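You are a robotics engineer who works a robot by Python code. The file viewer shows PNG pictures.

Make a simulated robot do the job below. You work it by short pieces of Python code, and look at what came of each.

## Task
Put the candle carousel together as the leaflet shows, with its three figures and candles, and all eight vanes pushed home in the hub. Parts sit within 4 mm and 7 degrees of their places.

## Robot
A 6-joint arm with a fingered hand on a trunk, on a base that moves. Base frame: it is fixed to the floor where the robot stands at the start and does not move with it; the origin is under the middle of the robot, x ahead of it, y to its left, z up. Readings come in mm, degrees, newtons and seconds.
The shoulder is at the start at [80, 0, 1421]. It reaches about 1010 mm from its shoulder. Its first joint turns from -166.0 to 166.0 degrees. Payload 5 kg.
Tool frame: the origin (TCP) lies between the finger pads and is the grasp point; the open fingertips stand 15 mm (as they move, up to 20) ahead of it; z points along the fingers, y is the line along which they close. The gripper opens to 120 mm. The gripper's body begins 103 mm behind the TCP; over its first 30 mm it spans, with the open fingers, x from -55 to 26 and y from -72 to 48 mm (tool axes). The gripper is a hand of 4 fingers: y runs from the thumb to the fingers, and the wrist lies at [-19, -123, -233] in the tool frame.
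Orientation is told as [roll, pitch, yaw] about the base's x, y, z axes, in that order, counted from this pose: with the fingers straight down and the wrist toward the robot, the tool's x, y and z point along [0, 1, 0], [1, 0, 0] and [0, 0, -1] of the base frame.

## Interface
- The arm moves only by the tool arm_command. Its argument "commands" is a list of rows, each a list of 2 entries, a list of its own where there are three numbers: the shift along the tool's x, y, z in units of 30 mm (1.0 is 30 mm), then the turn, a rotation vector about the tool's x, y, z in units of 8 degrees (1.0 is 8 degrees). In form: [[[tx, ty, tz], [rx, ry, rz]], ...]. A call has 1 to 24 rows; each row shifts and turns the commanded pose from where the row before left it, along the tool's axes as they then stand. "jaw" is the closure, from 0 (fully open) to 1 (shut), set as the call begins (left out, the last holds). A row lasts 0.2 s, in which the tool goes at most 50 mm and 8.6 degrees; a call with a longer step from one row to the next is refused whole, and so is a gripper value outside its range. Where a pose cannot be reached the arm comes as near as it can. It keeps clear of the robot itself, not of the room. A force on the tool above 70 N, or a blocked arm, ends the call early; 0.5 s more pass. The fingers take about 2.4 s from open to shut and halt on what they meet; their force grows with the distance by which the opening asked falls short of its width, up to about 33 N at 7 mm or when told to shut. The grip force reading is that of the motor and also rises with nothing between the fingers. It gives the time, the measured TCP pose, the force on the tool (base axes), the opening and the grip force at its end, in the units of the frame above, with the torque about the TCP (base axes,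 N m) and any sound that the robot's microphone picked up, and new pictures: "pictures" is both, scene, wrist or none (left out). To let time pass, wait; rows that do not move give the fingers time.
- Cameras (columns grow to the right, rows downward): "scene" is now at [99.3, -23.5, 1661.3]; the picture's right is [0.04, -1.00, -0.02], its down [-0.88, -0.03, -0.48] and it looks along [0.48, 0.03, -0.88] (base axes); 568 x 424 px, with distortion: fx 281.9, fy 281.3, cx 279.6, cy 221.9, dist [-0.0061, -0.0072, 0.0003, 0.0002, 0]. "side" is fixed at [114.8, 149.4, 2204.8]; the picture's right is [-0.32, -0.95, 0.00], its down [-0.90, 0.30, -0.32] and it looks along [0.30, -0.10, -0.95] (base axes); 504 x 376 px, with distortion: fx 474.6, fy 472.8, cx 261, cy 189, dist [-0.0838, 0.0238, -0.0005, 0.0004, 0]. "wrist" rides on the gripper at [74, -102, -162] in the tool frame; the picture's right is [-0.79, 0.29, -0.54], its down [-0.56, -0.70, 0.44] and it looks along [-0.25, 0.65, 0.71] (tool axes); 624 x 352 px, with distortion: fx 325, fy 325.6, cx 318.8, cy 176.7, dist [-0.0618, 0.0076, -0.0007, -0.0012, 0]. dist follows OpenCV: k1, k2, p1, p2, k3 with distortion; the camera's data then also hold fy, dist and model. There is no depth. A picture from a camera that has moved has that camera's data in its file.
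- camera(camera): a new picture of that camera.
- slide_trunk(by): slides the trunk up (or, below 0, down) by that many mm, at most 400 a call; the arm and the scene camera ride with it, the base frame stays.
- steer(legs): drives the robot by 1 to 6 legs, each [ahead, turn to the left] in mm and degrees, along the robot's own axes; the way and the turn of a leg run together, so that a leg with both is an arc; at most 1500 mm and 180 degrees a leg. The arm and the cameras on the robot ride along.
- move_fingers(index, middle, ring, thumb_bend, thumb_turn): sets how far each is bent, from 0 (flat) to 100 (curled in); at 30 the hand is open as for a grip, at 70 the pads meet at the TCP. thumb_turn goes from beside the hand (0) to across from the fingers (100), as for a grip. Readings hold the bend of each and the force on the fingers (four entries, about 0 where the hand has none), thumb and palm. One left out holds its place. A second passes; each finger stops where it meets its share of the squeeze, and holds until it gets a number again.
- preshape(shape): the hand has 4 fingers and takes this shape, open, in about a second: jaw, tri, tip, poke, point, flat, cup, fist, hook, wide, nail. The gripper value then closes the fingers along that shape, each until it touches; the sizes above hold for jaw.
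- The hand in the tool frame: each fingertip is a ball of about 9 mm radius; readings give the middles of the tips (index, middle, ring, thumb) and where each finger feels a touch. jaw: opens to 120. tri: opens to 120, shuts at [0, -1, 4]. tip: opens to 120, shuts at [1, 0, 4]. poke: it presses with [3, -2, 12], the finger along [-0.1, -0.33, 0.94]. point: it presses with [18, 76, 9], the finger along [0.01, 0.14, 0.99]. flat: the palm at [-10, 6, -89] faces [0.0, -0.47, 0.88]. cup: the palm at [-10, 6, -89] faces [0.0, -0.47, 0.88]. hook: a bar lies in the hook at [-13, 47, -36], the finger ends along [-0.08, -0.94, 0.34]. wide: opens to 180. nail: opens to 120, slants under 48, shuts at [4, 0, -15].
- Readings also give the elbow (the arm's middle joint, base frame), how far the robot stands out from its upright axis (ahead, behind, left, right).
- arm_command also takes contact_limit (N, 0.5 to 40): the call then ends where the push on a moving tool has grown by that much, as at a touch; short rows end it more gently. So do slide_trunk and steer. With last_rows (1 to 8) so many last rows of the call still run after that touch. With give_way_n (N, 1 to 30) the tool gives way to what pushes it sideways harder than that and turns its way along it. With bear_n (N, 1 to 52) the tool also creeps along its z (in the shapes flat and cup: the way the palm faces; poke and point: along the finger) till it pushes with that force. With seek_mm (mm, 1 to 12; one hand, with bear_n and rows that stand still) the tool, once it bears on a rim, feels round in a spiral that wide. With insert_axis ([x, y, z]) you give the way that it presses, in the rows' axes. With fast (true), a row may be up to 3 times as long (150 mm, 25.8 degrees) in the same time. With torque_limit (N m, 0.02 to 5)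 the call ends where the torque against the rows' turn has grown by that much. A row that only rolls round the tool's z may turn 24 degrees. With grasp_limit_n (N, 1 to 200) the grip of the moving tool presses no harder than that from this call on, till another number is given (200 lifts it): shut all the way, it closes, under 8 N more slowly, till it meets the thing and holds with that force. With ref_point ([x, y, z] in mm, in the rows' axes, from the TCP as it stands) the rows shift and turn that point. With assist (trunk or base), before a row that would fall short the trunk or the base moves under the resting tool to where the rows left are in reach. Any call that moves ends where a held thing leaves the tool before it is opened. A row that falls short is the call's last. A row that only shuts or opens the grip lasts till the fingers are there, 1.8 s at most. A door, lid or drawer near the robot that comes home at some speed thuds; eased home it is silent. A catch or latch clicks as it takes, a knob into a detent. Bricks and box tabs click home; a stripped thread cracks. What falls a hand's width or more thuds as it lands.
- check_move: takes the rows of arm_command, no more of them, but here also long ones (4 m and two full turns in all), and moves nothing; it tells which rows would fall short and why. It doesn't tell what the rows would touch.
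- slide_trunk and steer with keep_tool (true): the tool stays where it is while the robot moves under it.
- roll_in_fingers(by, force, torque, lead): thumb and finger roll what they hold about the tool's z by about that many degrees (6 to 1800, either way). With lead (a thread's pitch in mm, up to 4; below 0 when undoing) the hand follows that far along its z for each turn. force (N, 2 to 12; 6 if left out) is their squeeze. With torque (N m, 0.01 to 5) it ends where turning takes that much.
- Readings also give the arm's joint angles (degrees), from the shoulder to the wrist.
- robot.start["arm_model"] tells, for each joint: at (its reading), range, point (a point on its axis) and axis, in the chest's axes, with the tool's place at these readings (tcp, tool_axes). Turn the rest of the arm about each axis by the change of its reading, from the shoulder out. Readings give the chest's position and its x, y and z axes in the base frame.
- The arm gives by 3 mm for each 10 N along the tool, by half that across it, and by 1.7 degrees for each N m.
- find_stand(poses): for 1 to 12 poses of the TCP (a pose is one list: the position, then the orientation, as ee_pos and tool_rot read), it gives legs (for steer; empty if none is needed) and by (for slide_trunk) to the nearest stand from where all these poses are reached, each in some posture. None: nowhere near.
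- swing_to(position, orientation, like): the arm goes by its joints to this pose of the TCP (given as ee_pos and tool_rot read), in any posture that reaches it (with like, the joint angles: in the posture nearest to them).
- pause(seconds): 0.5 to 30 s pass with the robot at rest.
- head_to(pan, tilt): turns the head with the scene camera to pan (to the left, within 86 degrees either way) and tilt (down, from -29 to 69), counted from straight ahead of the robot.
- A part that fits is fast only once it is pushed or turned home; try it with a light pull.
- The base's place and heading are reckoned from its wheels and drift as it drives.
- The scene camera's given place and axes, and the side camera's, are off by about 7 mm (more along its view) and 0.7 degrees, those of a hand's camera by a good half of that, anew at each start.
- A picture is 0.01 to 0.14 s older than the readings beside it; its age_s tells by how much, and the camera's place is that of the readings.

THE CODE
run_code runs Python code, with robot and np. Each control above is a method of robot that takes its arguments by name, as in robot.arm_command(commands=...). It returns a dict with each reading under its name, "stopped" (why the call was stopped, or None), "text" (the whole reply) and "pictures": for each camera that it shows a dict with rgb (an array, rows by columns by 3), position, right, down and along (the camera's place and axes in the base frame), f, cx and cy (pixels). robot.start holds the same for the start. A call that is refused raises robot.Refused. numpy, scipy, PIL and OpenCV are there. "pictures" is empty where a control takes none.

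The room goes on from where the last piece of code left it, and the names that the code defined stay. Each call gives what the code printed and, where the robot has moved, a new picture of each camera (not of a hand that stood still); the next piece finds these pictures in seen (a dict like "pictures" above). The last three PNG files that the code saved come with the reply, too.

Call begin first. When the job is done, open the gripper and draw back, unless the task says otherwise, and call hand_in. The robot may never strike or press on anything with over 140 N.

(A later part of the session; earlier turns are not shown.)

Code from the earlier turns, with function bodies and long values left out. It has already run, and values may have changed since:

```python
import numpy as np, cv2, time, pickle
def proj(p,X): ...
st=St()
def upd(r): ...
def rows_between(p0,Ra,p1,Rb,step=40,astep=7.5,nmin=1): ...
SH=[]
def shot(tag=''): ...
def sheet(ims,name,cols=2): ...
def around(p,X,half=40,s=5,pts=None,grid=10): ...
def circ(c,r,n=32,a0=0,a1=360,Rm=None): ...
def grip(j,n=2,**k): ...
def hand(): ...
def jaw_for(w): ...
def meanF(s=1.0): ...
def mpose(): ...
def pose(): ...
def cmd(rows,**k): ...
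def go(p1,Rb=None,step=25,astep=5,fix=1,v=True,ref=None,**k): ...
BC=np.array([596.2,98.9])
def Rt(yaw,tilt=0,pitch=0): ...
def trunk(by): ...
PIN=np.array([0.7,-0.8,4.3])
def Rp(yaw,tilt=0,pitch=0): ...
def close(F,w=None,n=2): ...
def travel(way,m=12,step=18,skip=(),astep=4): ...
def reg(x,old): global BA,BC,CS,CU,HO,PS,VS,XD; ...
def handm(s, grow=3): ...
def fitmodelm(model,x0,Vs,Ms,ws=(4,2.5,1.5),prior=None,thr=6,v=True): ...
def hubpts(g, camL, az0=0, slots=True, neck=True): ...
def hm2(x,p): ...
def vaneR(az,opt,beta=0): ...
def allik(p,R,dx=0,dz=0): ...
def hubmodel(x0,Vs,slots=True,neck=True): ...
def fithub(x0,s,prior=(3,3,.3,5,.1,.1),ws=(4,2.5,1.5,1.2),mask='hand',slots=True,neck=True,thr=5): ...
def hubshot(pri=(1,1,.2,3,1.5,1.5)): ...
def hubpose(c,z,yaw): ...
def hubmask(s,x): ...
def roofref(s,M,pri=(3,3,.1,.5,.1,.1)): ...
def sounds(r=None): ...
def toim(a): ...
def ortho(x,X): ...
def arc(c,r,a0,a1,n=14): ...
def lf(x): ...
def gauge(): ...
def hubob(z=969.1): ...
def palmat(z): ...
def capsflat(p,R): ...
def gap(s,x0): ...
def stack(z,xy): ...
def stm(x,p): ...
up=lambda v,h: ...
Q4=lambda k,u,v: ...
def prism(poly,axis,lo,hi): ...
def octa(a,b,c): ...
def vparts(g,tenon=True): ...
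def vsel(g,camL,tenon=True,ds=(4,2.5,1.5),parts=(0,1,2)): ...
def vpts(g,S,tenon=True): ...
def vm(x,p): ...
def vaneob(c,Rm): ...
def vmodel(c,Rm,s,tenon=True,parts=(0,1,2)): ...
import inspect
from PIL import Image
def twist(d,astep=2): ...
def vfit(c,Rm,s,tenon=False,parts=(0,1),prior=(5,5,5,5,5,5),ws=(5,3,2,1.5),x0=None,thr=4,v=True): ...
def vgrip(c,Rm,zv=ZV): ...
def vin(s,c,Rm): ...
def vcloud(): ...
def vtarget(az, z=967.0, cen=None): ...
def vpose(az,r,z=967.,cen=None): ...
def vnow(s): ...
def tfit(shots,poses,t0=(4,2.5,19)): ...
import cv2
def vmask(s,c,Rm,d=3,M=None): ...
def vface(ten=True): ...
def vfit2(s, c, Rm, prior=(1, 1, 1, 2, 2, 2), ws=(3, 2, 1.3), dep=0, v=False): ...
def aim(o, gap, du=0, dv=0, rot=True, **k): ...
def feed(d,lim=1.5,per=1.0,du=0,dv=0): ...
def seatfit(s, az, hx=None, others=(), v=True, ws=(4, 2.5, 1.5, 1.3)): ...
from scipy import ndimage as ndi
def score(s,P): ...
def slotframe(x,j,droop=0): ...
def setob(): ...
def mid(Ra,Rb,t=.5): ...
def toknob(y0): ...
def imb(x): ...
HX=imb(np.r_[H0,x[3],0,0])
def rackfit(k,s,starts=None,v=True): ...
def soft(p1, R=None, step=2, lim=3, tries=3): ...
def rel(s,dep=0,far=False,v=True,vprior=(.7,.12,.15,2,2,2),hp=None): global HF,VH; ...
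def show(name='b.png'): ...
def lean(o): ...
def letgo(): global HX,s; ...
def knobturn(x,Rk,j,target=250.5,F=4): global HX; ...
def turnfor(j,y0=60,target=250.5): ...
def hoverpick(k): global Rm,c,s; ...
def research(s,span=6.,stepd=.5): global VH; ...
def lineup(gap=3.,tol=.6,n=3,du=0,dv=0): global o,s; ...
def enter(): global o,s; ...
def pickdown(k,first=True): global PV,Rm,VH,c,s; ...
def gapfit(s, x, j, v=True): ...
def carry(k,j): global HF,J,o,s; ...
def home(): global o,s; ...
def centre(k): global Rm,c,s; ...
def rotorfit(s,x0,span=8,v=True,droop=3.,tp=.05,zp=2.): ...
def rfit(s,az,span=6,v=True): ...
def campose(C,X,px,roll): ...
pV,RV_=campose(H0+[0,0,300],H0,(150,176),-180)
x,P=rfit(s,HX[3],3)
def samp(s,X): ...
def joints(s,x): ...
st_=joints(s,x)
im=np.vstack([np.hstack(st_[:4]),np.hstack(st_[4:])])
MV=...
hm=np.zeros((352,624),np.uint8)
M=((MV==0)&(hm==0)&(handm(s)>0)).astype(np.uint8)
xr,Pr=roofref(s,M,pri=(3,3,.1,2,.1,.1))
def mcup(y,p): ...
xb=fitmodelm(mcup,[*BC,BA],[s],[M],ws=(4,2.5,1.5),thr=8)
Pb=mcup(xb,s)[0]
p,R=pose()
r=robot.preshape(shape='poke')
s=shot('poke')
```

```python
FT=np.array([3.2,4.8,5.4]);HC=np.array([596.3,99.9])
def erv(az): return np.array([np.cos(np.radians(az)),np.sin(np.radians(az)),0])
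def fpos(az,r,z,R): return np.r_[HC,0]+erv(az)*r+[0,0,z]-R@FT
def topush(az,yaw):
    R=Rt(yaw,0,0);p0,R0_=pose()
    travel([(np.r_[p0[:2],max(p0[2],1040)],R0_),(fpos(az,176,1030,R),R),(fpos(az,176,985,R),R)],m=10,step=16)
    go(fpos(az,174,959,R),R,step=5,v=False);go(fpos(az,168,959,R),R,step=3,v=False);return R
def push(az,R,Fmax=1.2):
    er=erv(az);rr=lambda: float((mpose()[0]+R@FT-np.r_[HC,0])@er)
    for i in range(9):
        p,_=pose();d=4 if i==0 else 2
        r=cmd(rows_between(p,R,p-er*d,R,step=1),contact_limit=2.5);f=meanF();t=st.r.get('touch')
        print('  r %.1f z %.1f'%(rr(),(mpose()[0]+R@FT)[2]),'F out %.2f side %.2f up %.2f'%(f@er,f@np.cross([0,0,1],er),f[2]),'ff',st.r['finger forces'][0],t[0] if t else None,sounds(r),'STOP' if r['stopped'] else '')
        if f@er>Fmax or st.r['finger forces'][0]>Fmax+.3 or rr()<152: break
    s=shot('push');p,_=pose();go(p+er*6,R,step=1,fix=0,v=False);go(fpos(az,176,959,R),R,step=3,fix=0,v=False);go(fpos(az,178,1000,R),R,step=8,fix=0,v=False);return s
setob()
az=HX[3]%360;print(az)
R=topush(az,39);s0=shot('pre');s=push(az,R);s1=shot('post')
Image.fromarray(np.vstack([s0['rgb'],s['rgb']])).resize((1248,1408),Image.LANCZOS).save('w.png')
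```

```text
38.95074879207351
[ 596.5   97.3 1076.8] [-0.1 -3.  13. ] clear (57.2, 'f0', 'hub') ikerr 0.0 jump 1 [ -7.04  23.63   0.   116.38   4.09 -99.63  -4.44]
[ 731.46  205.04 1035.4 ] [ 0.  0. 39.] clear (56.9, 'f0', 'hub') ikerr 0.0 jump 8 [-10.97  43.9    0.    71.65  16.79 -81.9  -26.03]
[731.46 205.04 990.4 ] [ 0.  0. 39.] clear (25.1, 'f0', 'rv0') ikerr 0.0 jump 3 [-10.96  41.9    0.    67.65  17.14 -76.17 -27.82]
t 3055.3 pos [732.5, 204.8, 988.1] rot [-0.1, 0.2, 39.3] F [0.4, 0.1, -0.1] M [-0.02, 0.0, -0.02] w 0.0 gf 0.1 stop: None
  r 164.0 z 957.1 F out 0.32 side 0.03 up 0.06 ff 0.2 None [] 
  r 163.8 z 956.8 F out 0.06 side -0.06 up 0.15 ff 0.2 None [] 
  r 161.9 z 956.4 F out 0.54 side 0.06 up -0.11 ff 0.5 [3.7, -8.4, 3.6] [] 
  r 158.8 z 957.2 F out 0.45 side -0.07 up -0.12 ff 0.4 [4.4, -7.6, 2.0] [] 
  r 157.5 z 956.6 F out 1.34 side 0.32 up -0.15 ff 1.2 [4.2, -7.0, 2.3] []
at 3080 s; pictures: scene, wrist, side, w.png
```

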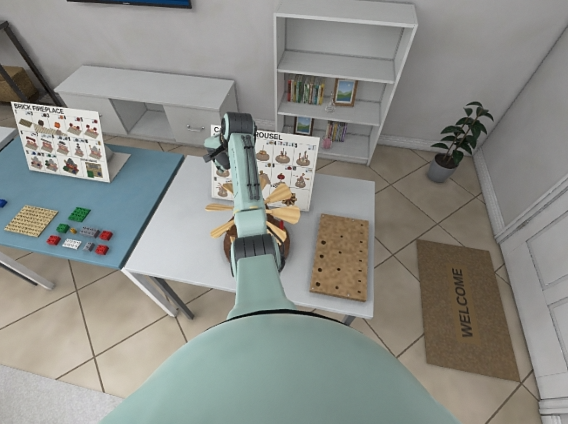

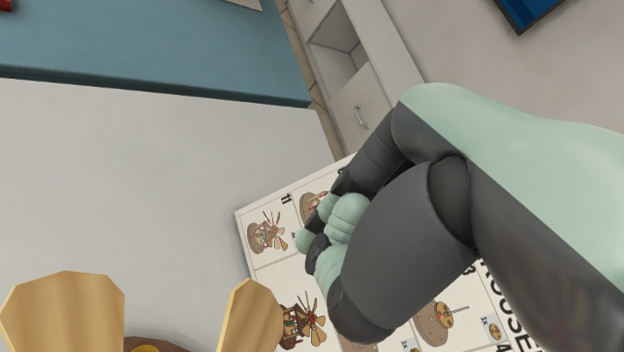

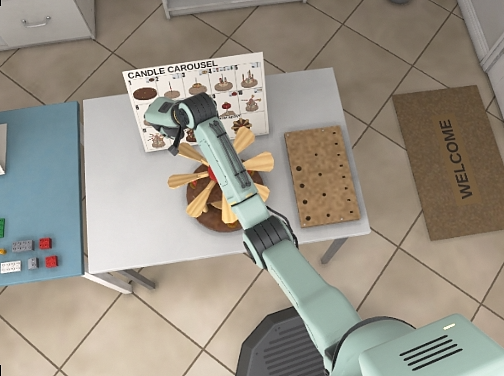

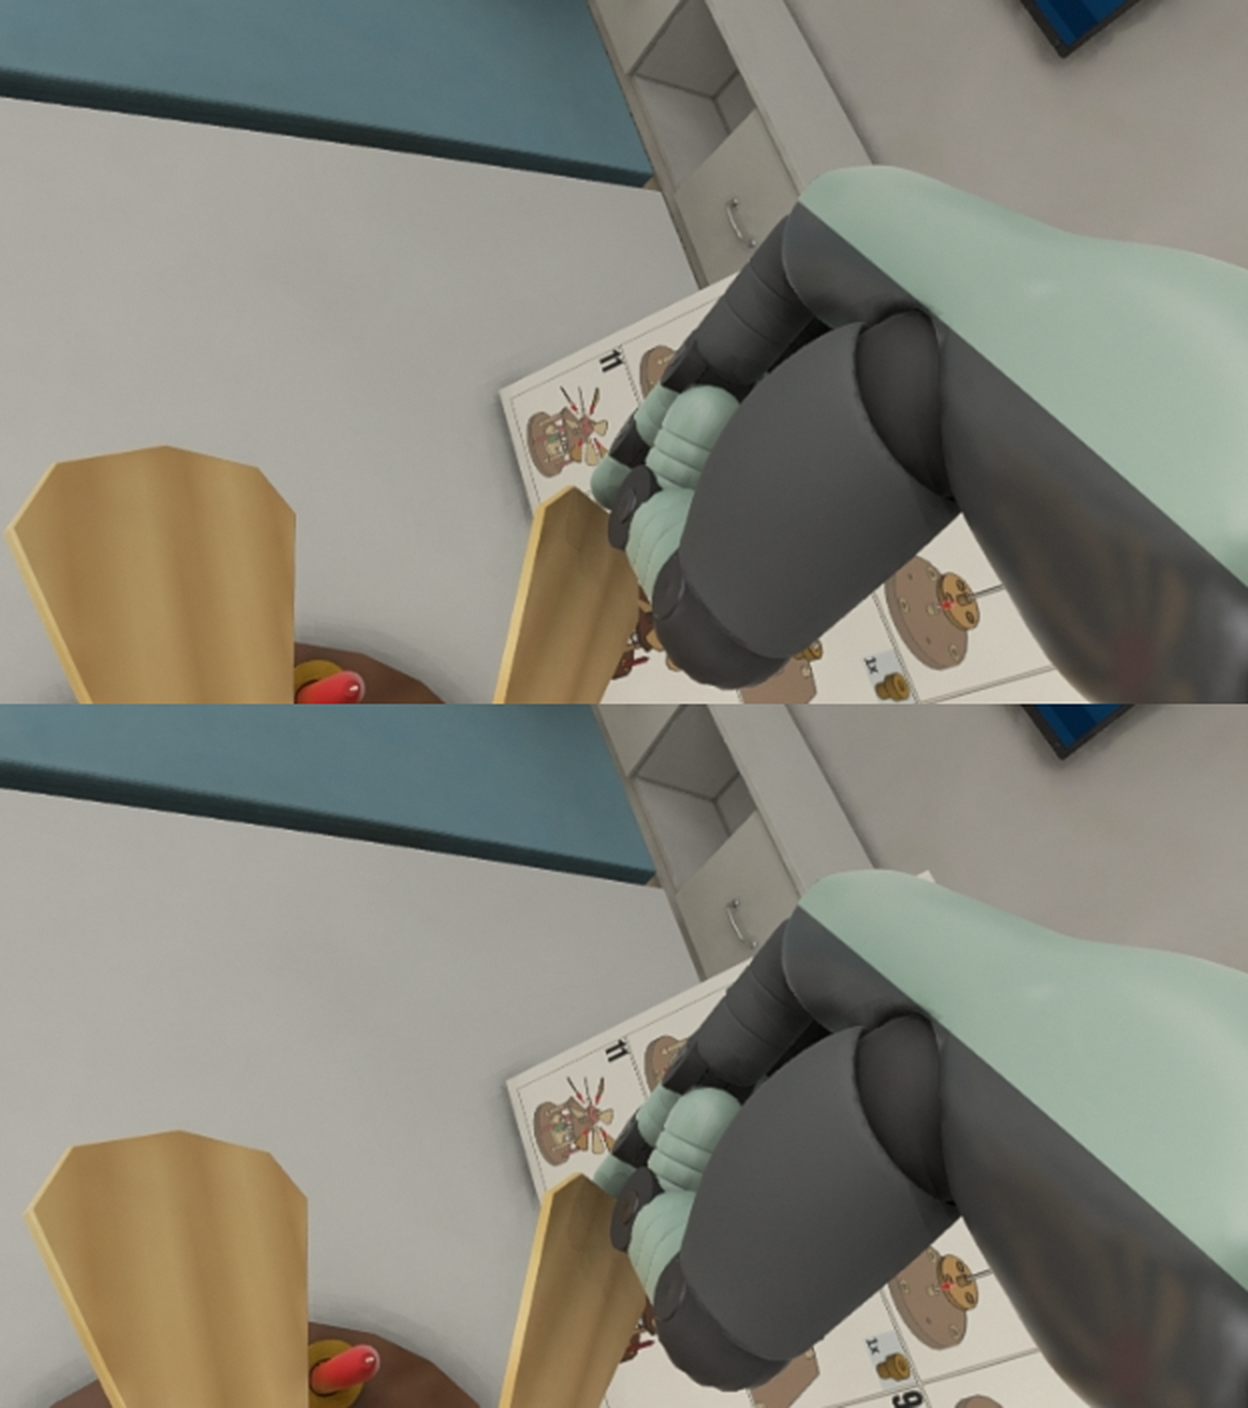

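```python
def topview():
    p,R=pose();go(np.r_[p[:2],1060],R,step=10,fix=0,v=False)
    if st.r['chest position'][2]<1500: trunk(1511-st.r['chest position'][2])
    travel([(pV,RV_)],step=15)
    s=shot('top');x,P=rfit(s,HX[3],5);st_=joints(s,x);return s,x,st_
import warnings;warnings.filterwarnings('ignore')
hand()
s,x,st2=topview()
Image.fromarray(np.vstack([np.hstack(st_[:4]),np.hstack(st2[:4]),np.hstack(st_[4:]),np.hstack(st2[4:])])).save('b.png')
```

```text
w 0.0 gf 0.2 ff [0.0, 0.0, 0.0, 0.1, 0.0, 0.0] tips [[4.2, -0.7, 2.8], [-12.6, -4.6, -54.3], [-33.3, -8.0, -66.0], [7.8, -5.4, -48.2]] 
t 3086.3 pos [733.2, 207.1, 1059.7] rot [-0.2, 0.2, 38.8] F [0.5, -0.7, -0.4] M [0.01, -0.02, 0.03] w 0.0 gf 0.1 stop: None
[-52.4, 0.2, 1511.2] [-11.1, 41.5, 0.0, 66.5, 16.9, -74.6, -28.1]
[ 691.15   61.36 1083.42] [-8.93 27.27 54.33] clear (85.3, 'f0', 'rv0') ikerr 0.0 jump 5 [ -6.69  47.09   0.    65.27   2.63 -99.79 -52.25]
t 3090.0 pos [691.8, 61.1, 1081.6] rot [-8.9, 26.7, 54.5] F [-0.5, -0.1, 0.0] M [0.0, 0.01, -0.05] w 0.0 gf 0.1 stop: None
fit [ 596.07   97.65  965.72 -320.54   -0.06   -0.39    2.22] med [(0.54, 17), (0.27, 395)]
fit [595.97  97.75  34.9 ] med [(0.13, 17)]
vane 0 az 39 rim 34.7 shoulder 36.7
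vane 1 az 84 rim 35.3 shoulder 36.8
vane 2 az 129 rim 35.2 shoulder 37.4
vane 3 az 174 rim 35.2 shoulder 36.3
vane 4 az 219 rim 35.3 shoulder 37.2
vane 5 az 264 rim 34.9 shoulder 36.7
vane 6 az 309 rim 34.9 shoulder 37.1
vane 7 az 354 rim 34.7 shoulder 37.0
at 3090 s; pictures: scene, wrist, side, b.png
```

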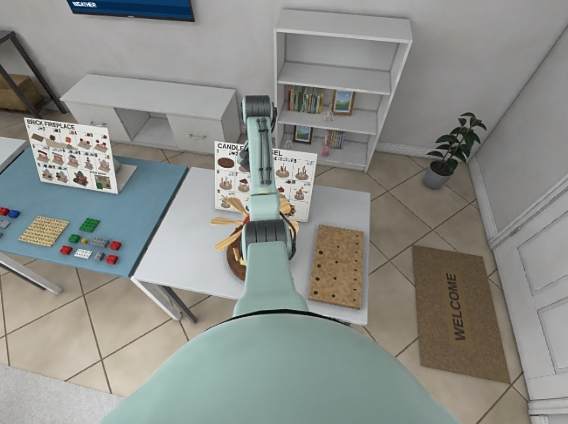

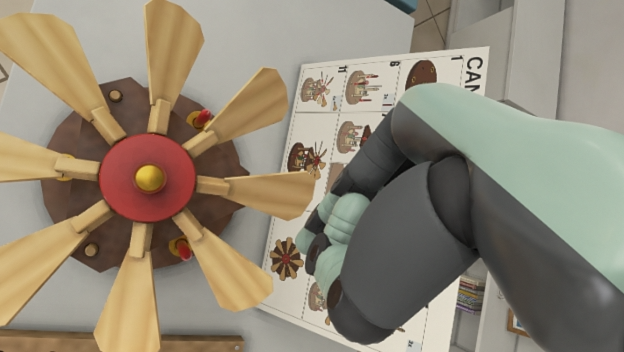

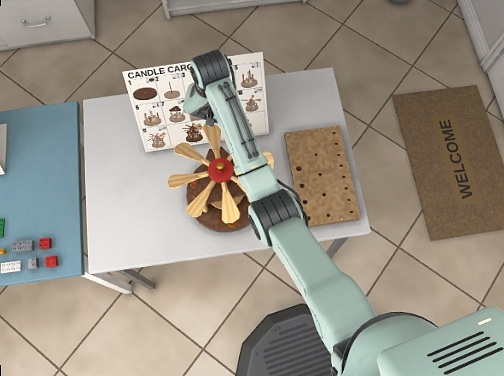

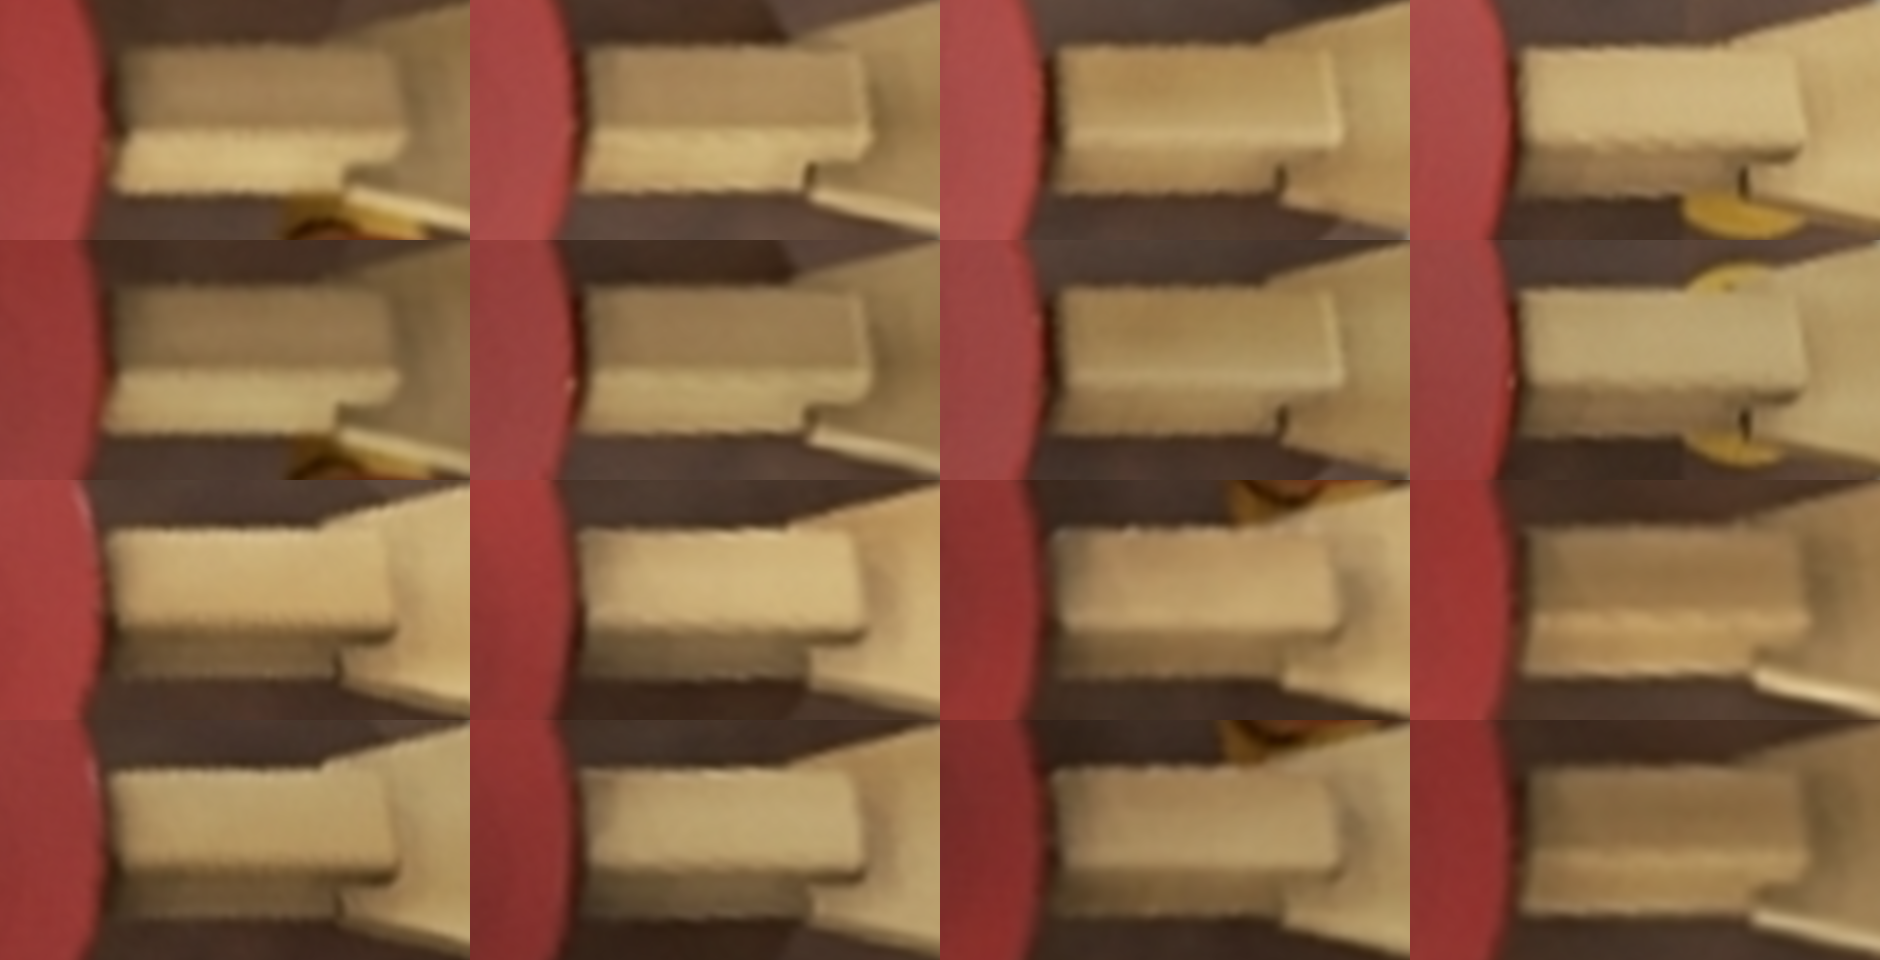

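```python
FT=np.array([4.2,-0.5,3.0]);HC=np.array([596.2,98.0]);HX=np.r_[HC,965.7,x[3],0,0];H0=np.array([596.6,98.2,965.7]);setob()
src=inspect.getsource(push).replace("rr()<152","rr()<148");exec(src)
def topush(az,yaw):
    R=Rt(yaw,0,0);p0,R0_=pose()
    travel([(np.r_[p0[:2],max(p0[2],1040)],R0_),(fpos(az,176,1030,R),R),(fpos(az,176,985,R),R)],m=10,step=16)
    go(fpos(az,174,960,R),R,step=5,v=False);go(fpos(az,165,960,R),R,step=3,v=False);return R
p,R=pose();travel([(np.array([720,85,1050.]),Rt(10,0,0))],step=15);trunk(-80)
for j,yaw in ((7,0),(6,-20)):
    az=(HX[3]+45*j)%360;print('vane',j,az);R=topush(az,yaw);s=push(az,R)
sd=robot.camera(camera='side')['pictures']['side'];sheet([around(sd,[*HC,960],70,8)],'b.png',1)
```

```text
[ 720.   85. 1050.] [ 0.  0. 10.] clear (66.0, 'f0', 'rv7') ikerr 0.0 jump 6 [ -5.03  32.62   0.    81.23   3.36 -76.45  -5.25]
t 3094.3 pos [719.8, 84.3, 1048.7] rot [0.3, -0.2, 10.1] F [-0.2, 0.1, 0.4] M [0.03, -0.02, 0.0] w 0.0 gf 0.1 stop: None
t 3097.2 pos [719.8, 84.2, 1048.4] rot [0.3, -0.2, 10.1] F [0.1, -0.3, -0.6] M [-0.02, 0.02, 0.01] w 0.0 gf 0.0 stop: None
[-54.1, 0.4, 1433.3] [-4.9, 36.7, 0.0, 87.5, 3.5, -86.5, -4.7]
vane 7 354.46464485969085
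[ 719.8   84.2 1048.4] [ 0.3 -0.2 10.1] clear (64.7, 'f0', 'rv7') ikerr 0.0 jump 0 [ -4.78  36.88   0.    87.15   3.74 -86.46  -4.79]
[ 771.88   76.82 1033.  ] [0. 0. 0.] clear (59.3, 'f0', 'rv7') ikerr 0.0 jump 7 [ -5.84  42.74   0.    73.24  -3.31 -78.56   4.83]
[771.88  76.82 988.  ] [0. 0. 0.] clear (25.4, 'f0', 'rv7') ikerr 0.0 jump 3 [ -5.84  40.73   0.    69.22  -3.4  -72.55   5.19]
t 3103.5 pos [773.3, 76.1, 989.1] rot [-0.2, 0.1, 0.2] F [0.9, 0.0, 0.2] M [-0.01, 0.0, 0.0] w 0.0 gf 0.1 stop: None
  r 161.2 z 960.8 F out 0.02 side 0.47 up 0.10 ff 0.1 None [] 
  r 159.4 z 959.1 F out 0.16 side 0.02 up -0.02 ff 0.1 None [] 
  r 156.3 z 959.6 F out 0.39 side -0.18 up -0.10 ff 0.4 [4.7, -8.6, 2.6] [] 
  r 155.3 z 961.0 F out 0.73 side -0.13 up -0.28 ff 1.0 [6.1, -6.6, 0.5] [] 
  r 152.6 z 960.4 F out 0.30 side 0.14 up -0.03 ff 0.3 [6.4, -4.0, -9.1] [] 
  r 150.5 z 960.1 F out 0.61 side -0.15 up 0.13 ff 0.6 [5.7, -4.3, -8.5] [] 
  r 147.9 z 959.1 F out 1.27 side 0.03 up 0.15 ff 0.5 [5.9, -1.5, -12.7] [] 
vane 6 309.46464485969085
[ 773.87   76.63 1040.  ] [0. 0. 0.] clear (50.0, 'f0', 'rv7') ikerr 0.0 jump 3 [ -5.81  43.39   0.    73.22  -3.28 -79.19   4.77]
[ 707.1   -41.99 1033.  ] [  0.   0. -20.] clear (53.0, 'f0', 'rv6') ikerr 0.0 jump 4 [  1.26  33.6    0.    90.48 -10.84 -87.96  15.08]
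[707.1  -41.99 988.  ] [  0.   0. -20.] clear (25.4, 'f0', 'rv6') ikerr 0.0 jump 3 [  1.26  30.97   0.    86.94 -10.95 -81.9   16.25]
t 3142.1 pos [704.6, -41.4, 987.6] rot [0.4, -0.2, -20.1] F [0.6, -0.5, -0.3] M [0.01, -0.02, 0.03] w 0.0 gf 0.0 stop: None
  r 162.9 z 958.6 F out -0.06 side 0.07 up 0.41 ff 0.0 None [] 
  r 157.5 z 960.1 F out 0.13 side -0.26 up -0.36 ff 0.3 None [] 
  r 156.6 z 960.5 F out 0.42 side -0.03 up -0.10 ff 0.5 [6.9, -6.5, 4.8] [] 
  r 155.2 z 959.4 F out 0.67 side 0.24 up -0.40 ff 0.1 None [] 
  r 152.6 z 959.6 F out -0.02 side 0.07 up -0.14 ff 0.2 None [] 
  r 150.3 z 959.2 F out 0.39 side 0.13 up 0.04 ff 0.3 None [] 
  r 149.5 z 958.3 F out 0.18 side -0.07 up 0.11 ff 0.3 None [] 
  r 146.2 z 960.2 F out 1.32 side 0.00 up 0.10 ff 1.1 [8.0, 0.2, -14.4] []
at 3173 s; pictures: scene, wrist, side, b.png
```

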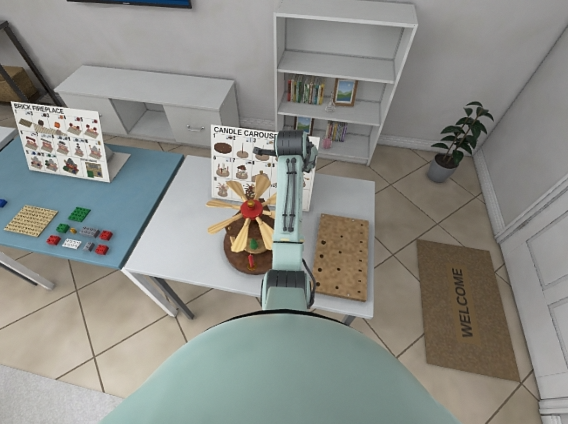

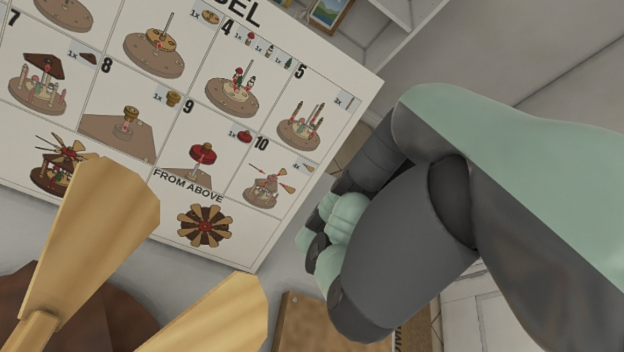

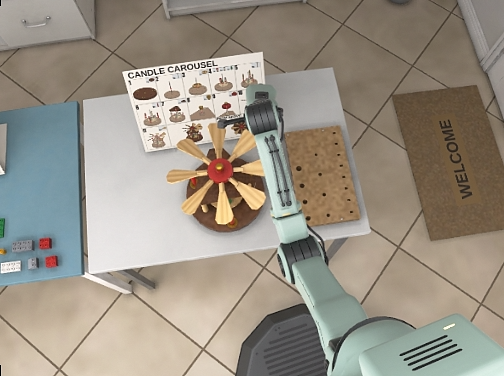

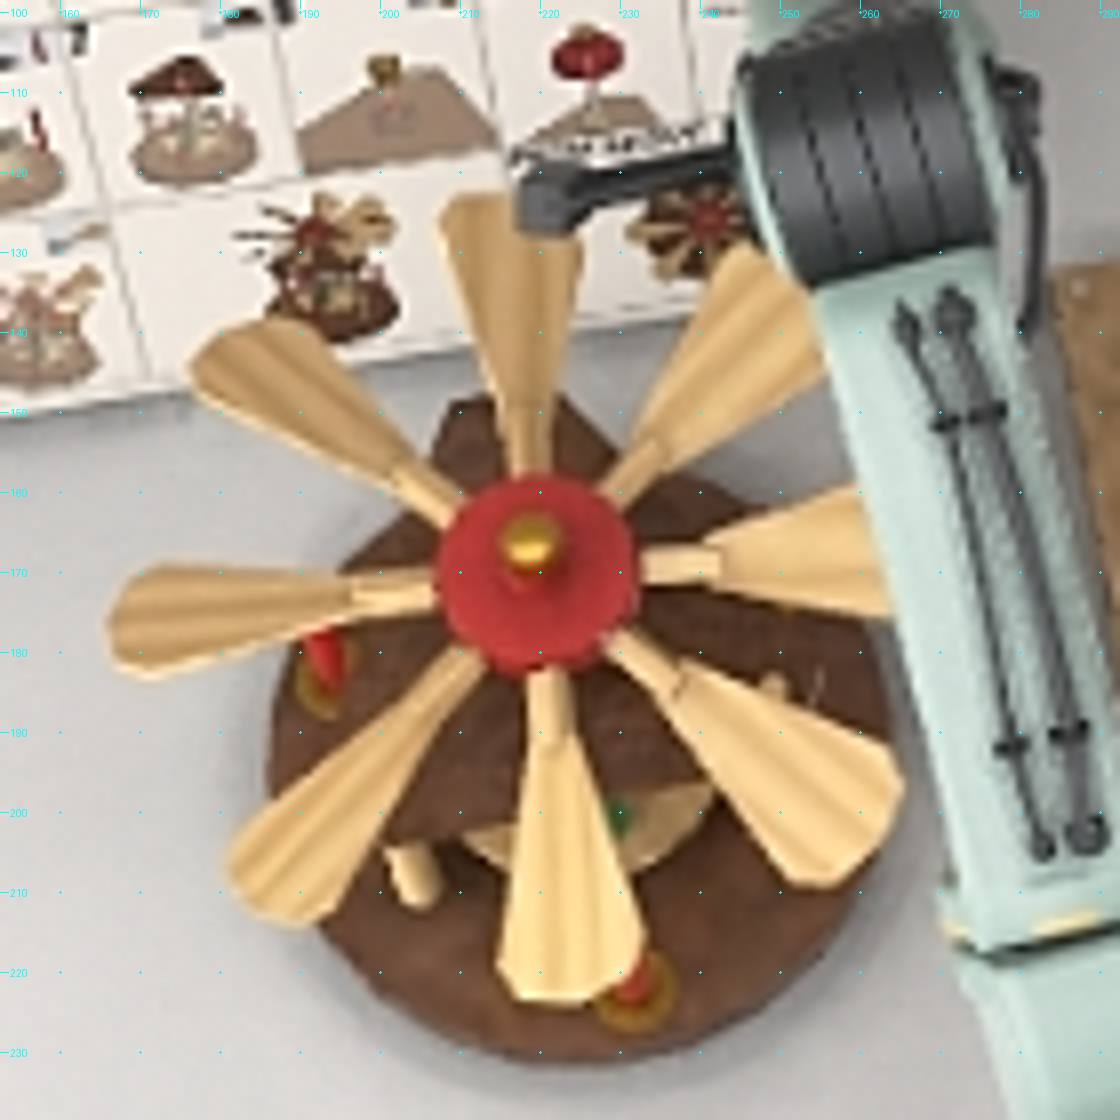

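```python
def topview(span=5):
    p,R=pose();go(np.r_[p[:2],1060],R,step=10,fix=0,v=False)
    if st.r['chest position'][2]<1500: trunk(1511-st.r['chest position'][2])
    travel([(pV,RV_)],step=15)
    s=shot('top');x,P=rfit(s,HX[3],span);st_=joints(s,x);return s,x,st_,P
HX[3]-=6
s,x,st3,P=topview(12)
Image.fromarray(np.vstack([np.hstack(st2[:4]),np.hstack(st3[:4]),np.hstack(st2[4:]),np.hstack(st3[4:])])).save('b.png')
sheet([around(s,x[:3],175,3,pts=P)],'a.png',1)
```

```text
t 3178.4 pos [706.8, -43.4, 1060.0] rot [0.0, 0.0, -20.1] F [0.5, 0.5, -0.3] M [0.03, 0.0, -0.03] w 0.0 gf 0.1 stop: None
[-51.2, -0.4, 1505.4] [1.3, 30.7, 0.0, 86.7, -11.0, -81.3, 16.3]
[ 691.15   61.36 1083.42] [-8.93 27.27 54.33] clear (79.5, 'f0', 'rv6') ikerr 0.0 jump 6 [  -6.75   47.17    0.     66.11    2.61 -100.71  -52.16]
t 3184.7 pos [692.7, 60.1, 1084.5] rot [-8.8, 27.6, 54.2] F [0.3, 0.4, -1.0] M [0.02, 0.0, 0.0] w 0.0 gf 0.0 stop: None
fit [ 595.34   98.48  965.72 -327.75   -0.5    -0.48    1.54] med [(0.67, 11), (0.29, 404)]
fit [595.19  98.58  35.  ] med [(0.07, 18)]
vane 0 az 32 rim 34.9 shoulder 37.1
vane 1 az 77 rim 35.5 shoulder 37.1
vane 2 az 122 rim 35.6 shoulder 37.3
vane 3 az 167 rim 35.3 shoulder 36.4
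vane 4 az 212 rim 35.6 shoulder 37.1
vane 5 az 257 rim 35.3 shoulder 36.8
vane 6 az 302 rim 34.9 shoulder 36.9
vane 7 az 347 rim 34.8 shoulder 36.9
at 3185 s; pictures: scene, wrist, side, b.png, a.png
```

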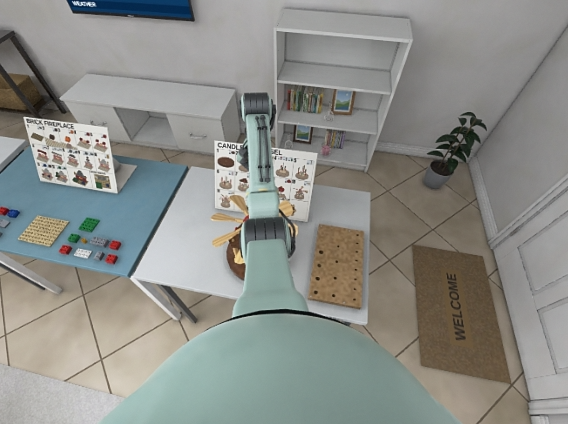

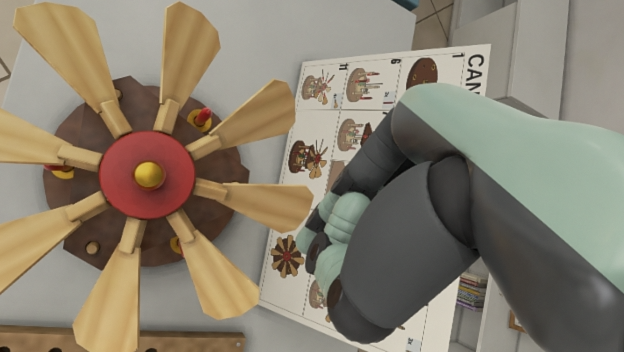

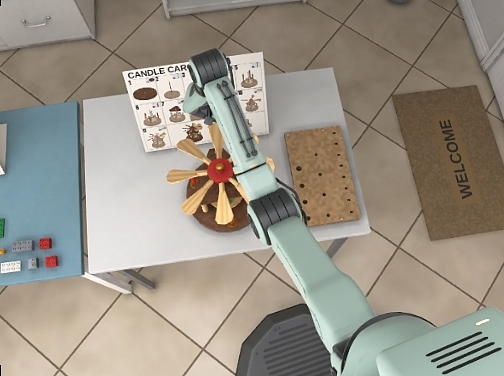

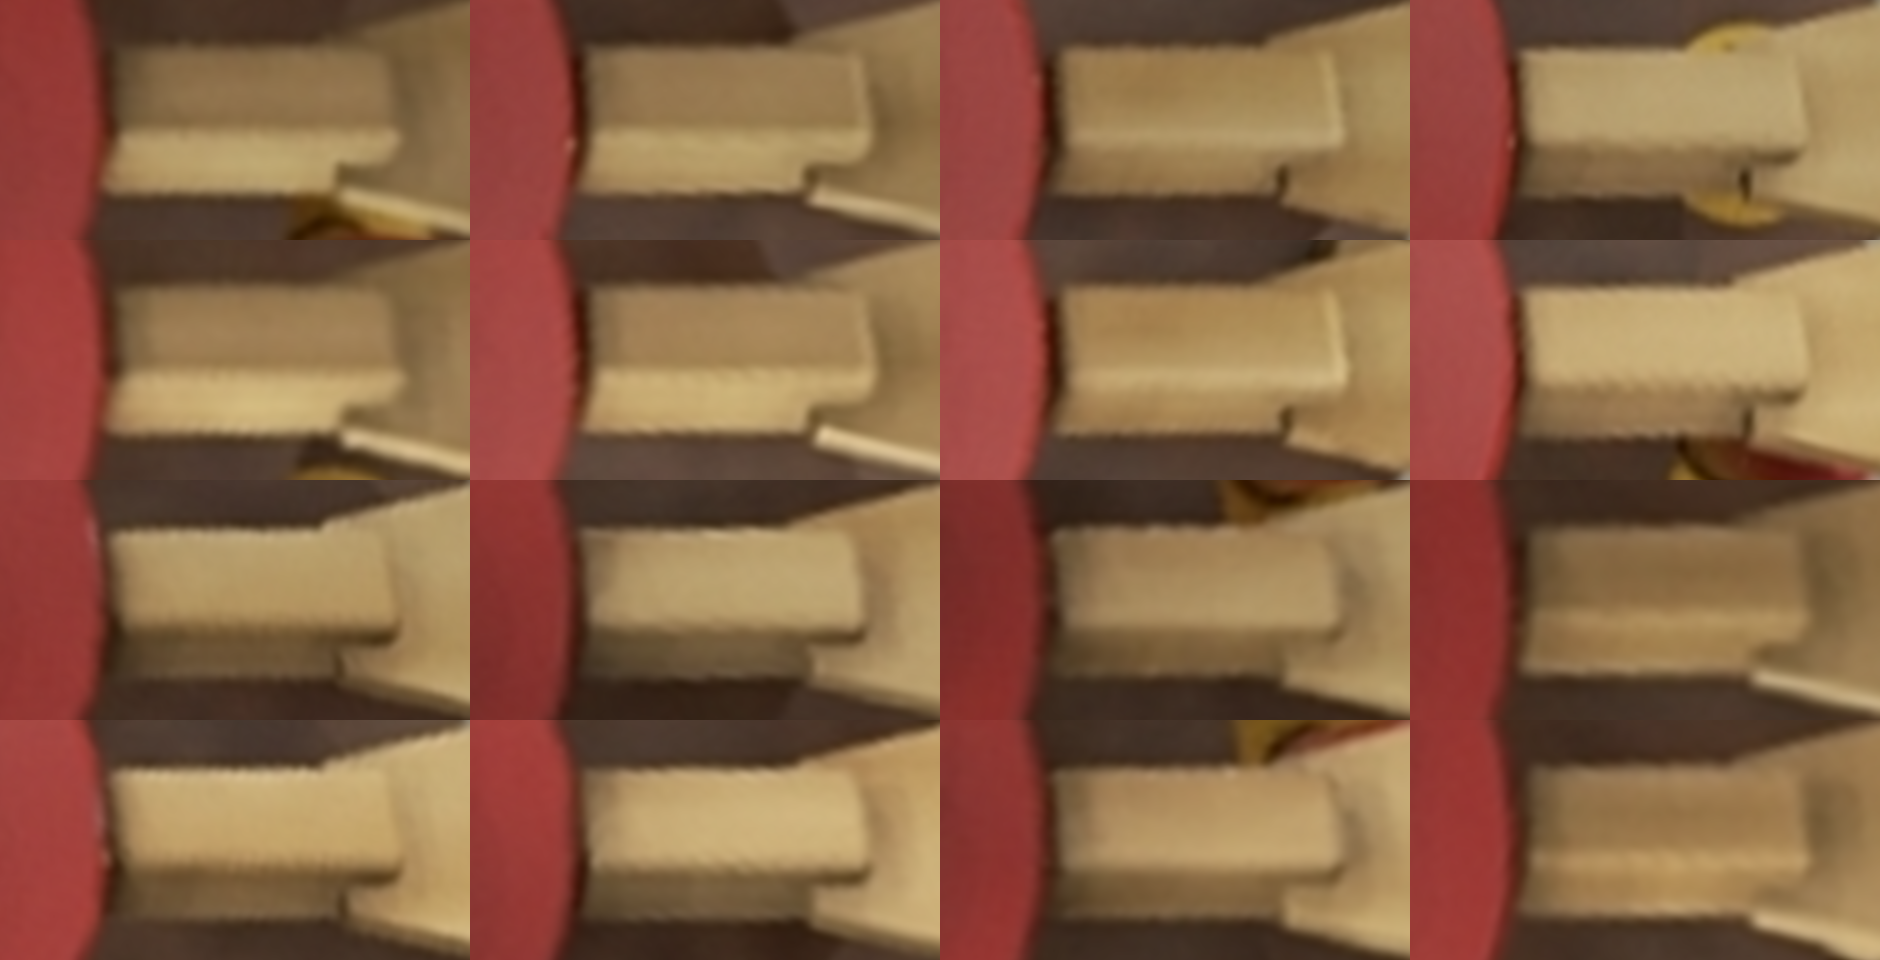

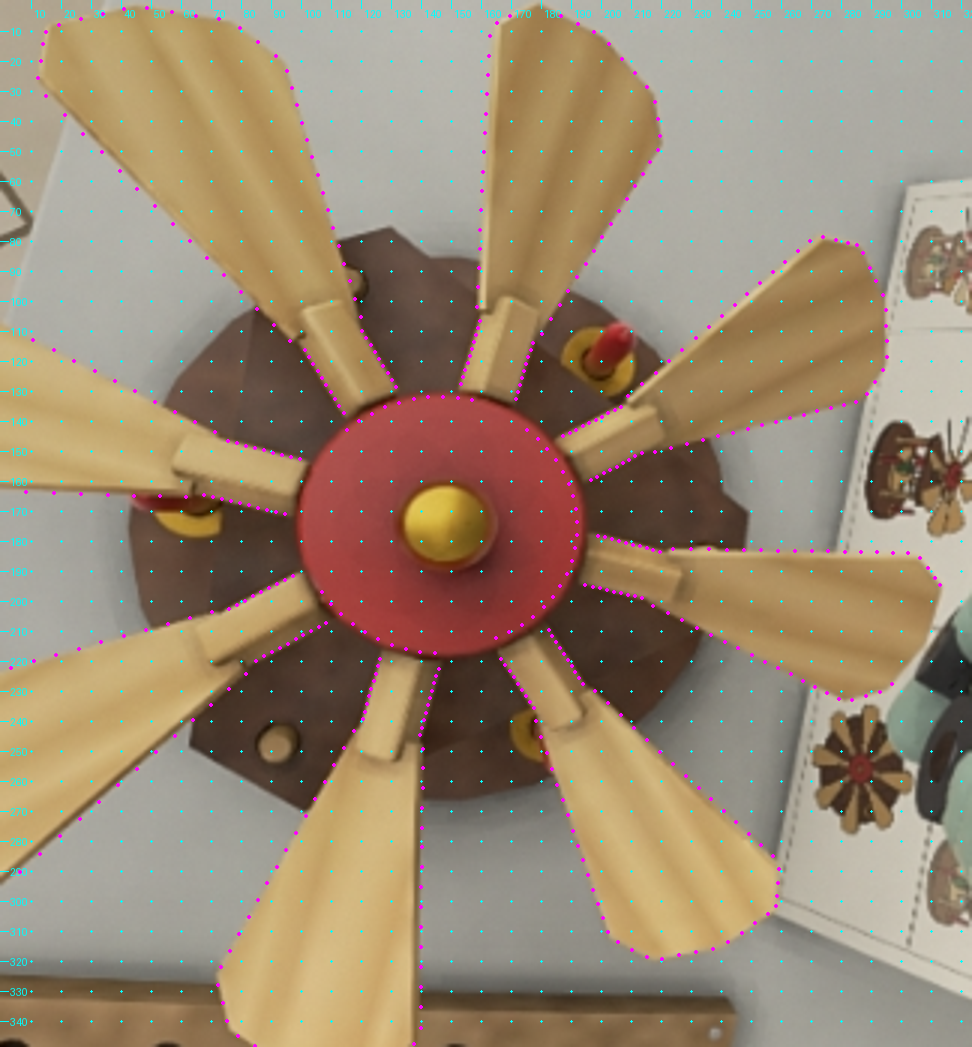

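```python
def centring(s,x):
    MV=np.zeros((352,624),np.uint8)
    for j in range(8): MV|=vmask(s,*slotframe(x,j,3),4)
    hm=np.zeros((352,624),np.uint8);cv2.fillConvexPoly(hm,cv2.convexHull(np.round(proj(s,circ(x[:3]+[0,0,10],38,24)[0])).astype(np.int32)),1)
    M=((MV==0)&(hm==0)&(handm(s)>0)).astype(np.uint8)
    xr,Pr=roofref(s,M,pri=(3,3,.1,2,.1,.1));xb=fitmodelm(mcup,[*BC,BA],[s],[M],ws=(4,2.5,1.5),thr=8)
    print('roof-base',np.round(xr[:2]-xb[:2],1),'hub-base',np.round(x[:2]-xb[:2],1),'wheel vs base %.1f'%((x[3]-xb[2]+60+22.5)%45-22.5));return xb,xr
tops=[a for a in SH if a.get('tag')=='top']
xb,xr=centring(s,x)
x2,_=rfit(tops[1],-320.5,3);centring(tops[1],x2)
HX=np.r_[x[:3],x[3],0,0];setob()
```

```text
fit [596.41  97.21 906.14 114.66  -0.     0.02] med [(0.28, 39)]
fit [596.65  97.31  54.62] med [(0.12, 38)]
roof-base [-0.2 -0.1] hub-base [-1.3  1.2] wheel vs base -7.4
fit [ 596.07   97.65  965.72 -320.54   -0.07   -0.39    2.22] med [(0.49, 18), (0.27, 395)]
fit [597.41  97.89 905.56 114.74  -0.     0.  ] med [(0.26, 41)]
fit [597.48  97.9   54.84] med [(0.1, 26)]
roof-base [-0.1 -0. ] hub-base [-1.4 -0.3] wheel vs base -0.4
at 3185 s; pictures: none, as the robot has not moved
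```

```python
p,R=pose();travel([(np.array([620,90,1090.]),mid(Rp(20,0),R,.3)),(np.array([597,97,1085.]),Rp(12,0))],step=15)
trunk(-80)
upd(robot.preshape(shape='tip'));grip(jaw_for(36),n=4);hand()
Rk=Rp(12,0);travel([(np.array([597,97,1050.]),Rk)],step=10)
H0=np.array([596.0,98.4,965.7])
s=shot('k');x,P=rfit(s,HX[3],4)
K=np.r_[x[:2]+[.4,-.4],996.5]
go(K+[0,0,18]-Rk@PIN,Rk,step=8,fix=0,v=False);soft(K-Rk@PIN,Rk,step=4,lim=3)
close(4,w=26)
s=shot('k');x,P=rfit(s,x[3],5);d=(54.6-60-x[3]+22.5)%45-22.5;print('turn',d);assert 2<d<13
twist(d+.5,astep=1.5);p,R=pose();go(p+[.8,-.8,0],R,step=.5,fix=0,v=False)
s=shot('k');x,P=rfit(s,x[3]+d,4);print(meanF());upd(robot.pause(seconds=.5))
grip(jaw_for(36),n=3);p,R=pose();go(p+[0,0,55],step=8,fix=0)
HX[3]=x[3];setob()
trunk(1511-st.r['chest position'][2]);p,R=pose()
travel([(np.array([620,90,1085.]),mid(R,RV_,.3)),(pV,RV_)],step=15)
s=shot('top');x,P=rfit(s,HX[3],5);st4=joints(s,x);centring(s,x)
sheet([around(s,x[:3],175,3)],'a.png',1)
```

```text
[ 620.   90. 1090.] [-4.59  5.51 29.18] clear (72.9, 'f0', 'hub') ikerr 0.0 jump 10 [ -5.26  26.81   0.   101.94   9.13 -97.53 -22.54]
[ 597.   97. 1085.] [ 0.05 -2.86 10.09] clear (66.1, 'f0', 'hub') ikerr 0.0 jump 7 [ -7.68  17.55   0.   112.59   1.86 -89.77  -2.32]
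t 3191.5 pos [598.7, 96.0, 1085.3] rot [0.1, -2.5, 10.0] F [-0.7, -0.1, -0.4] M [-0.02, 0.0, 0.03] w 0.0 gf 0.1 stop: None
t 3194.4 pos [598.2, 94.7, 1085.3] rot [0.1, -2.5, 9.9] F [-0.6, -0.7, 0.3] M [0.01, -0.03, 0.01] w 0.0 gf 0.0 stop: None
[-53.8, -1.1, 1429.7] [-7.6, 24.8, 0.0, 116.5, 1.9, -101.3, -1.9]
  w 35.8 gf 0.2 ff [0.0, 0.0, 0.0, 0.0, 0.0, 0.1] tips [[-0.2, 27.0, 5.2], [-12.1, -3.5, -55.7], [-33.3, -8.0, -66.0], [0.0, -29.3, 2.7]] 
  w 35.8 gf 0.2 ff [0.0, 0.0, 0.0, 0.0, 0.0, 0.1] tips [[-0.2, 27.0, 5.2], [-12.1, -3.5, -55.7], [-33.3, -8.0, -66.0], [0.0, -29.3, 2.7]] 
[ 597.   97. 1050.] [ 0.05 -2.86 10.09] clear (38.1, 'f0', 'hub') ikerr 0.0 jump 3 [ -7.76  21.3    0.   114.99   1.82 -95.92  -2.07]
t 3201.6 pos [597.4, 98.3, 1050.7] rot [0.2, -2.9, 10.0] F [-0.7, 0.3, 0.0] M [0.0, 0.02, 0.01] w 35.8 gf 0.0 stop: None
fit [ 595.5    98.44  965.76 -327.6    -0.56   -0.22    1.87] med [(0.25, 17), (0.23, 264)]
  w 27.2 gf 0.0 ff [0.1, 0.0, 0.0, 0.1, 0.1, 0.0] tips [[0.5, 22.4, 4.9], [-10.5, -3.6, -55.9], [-33.3, -8.0, -66.0], [0.1, -23.2, 2.0]] 
  w 15.7 gf 4.6 ff [3.9, 0.0, 0.1, 0.1, 4.0, 0.0] tips [[2.2, 17.9, 4.9], [-10.7, -4.1, -60.8], [-32.6, -8.2, -69.7], [-0.4, -19.1, 4.2]] [[1.9, 12.0, 5.2], None, None, [-0.1, -11.5, 4.3]]
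  w 15.1 gf 4.0 ff [4.0, 0.0, 0.0, 0.0, 4.0, 0.0] tips [[2.2, 17.9, 4.9], [-11.3, -3.9, -65.4], [-32.6, -4.9, -73.4], [-0.4, -19.1, 4.2]] [[0.7, 10.5, 5.1], None, None, [-0.2, -11.1, 3.3]]
fit [ 597.59   98.63  966.15 -327.5    -0.43    0.39    2.3 ] med [(0.43, 13), (0.27, 226)]
turn 7.096316899080875
t 3213.3 pos [596.7, 99.1, 1001.8] rot [0.2, -2.9, 18.1] F [0.4, -0.8, -1.2] M [-0.03, -0.02, -0.02] w 15.0 gf 3.5 stop: None
fit [ 596.28   97.6   966.26 -320.03   -0.32    0.31    2.38] med [(0.38, 14), (0.26, 241)]
[-0.37 -0.11  1.09]
  w 35.3 gf 0.2 ff [0.0, 0.1, 0.1, 0.0, 0.1, 0.1] tips [[0.5, 27.5, 4.7], [-10.7, -3.4, -56.3], [-33.6, -8.5, -65.3], [0.0, -28.4, 4.0]] 
t 3222.0 pos [596.7, 98.7, 1056.1] rot [0.2, -2.9, 17.9] F [-0.4, -0.4, -0.7] M [-0.02, 0.0, 0.03] w 35.3 gf 0.2 stop: None
t 3224.6 pos [596.4, 98.9, 1056.0] rot [0.2, -2.9, 17.9] F [0.1, -0.5, 0.4] M [0.01, -0.03, -0.01] w 35.3 gf 0.0 stop: None
[-52.7, -0.4, 1506.6] [-5.6, 16.0, 0.0, 108.5, 8.4, -84.8, -10.7]
[ 620.   90. 1085.] [-4.49  5.46 29.05] clear (55.1, 'th', 'hub') ikerr 0.0 jump 6 [ -5.24  26.53   0.   101.18   9.14 -96.49 -22.55]
[ 691.15   61.36 1083.42] [-8.93 27.27 54.33] clear (76.2, 'th', 'hub') ikerr 0.0 jump 8 [  -6.74   47.37    0.     65.52    2.62 -100.31  -52.19]
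t 3230.2 pos [692.2, 62.2, 1082.8] rot [-9.3, 27.0, 53.9] F [-0.2, 0.4, -0.7] M [0.04, 0.04, 0.01] w 35.3 gf 0.1 stop: None
fit [ 597.37   98.04  965.72 -320.17   -0.12    0.03    2.35] med [(0.3, 20), (0.24, 413)]
fit [597.34  98.14  34.89] med [(0.07, 17)]
vane 0 az 40 rim 34.7 shoulder 36.7
vane 1 az 85 rim 35.3 shoulder 36.9
vane 2 az 130 rim 35.3 shoulder 37.3
vane 3 az 175 rim 35.2 shoulder 36.4
vane 4 az 220 rim 35.4 shoulder 36.8
vane 5 az 265 rim 35.2 shoulder 36.6
vane 6 az 310 rim 34.6 shoulder 36.7
vane 7 az 355 rim 34.6 shoulder 36.4
fit [596.78  97.83 905.56 114.6   -0.02   0.  ] med [(0.23, 38)]
fit [597.26  98.17  54.59] med [(0.1, 26)]
roof-base [-0.5 -0.3] hub-base [ 0.1 -0.1] wheel vs base 0.2
at 3230 s; pictures: scene, wrist, side, a.png
```

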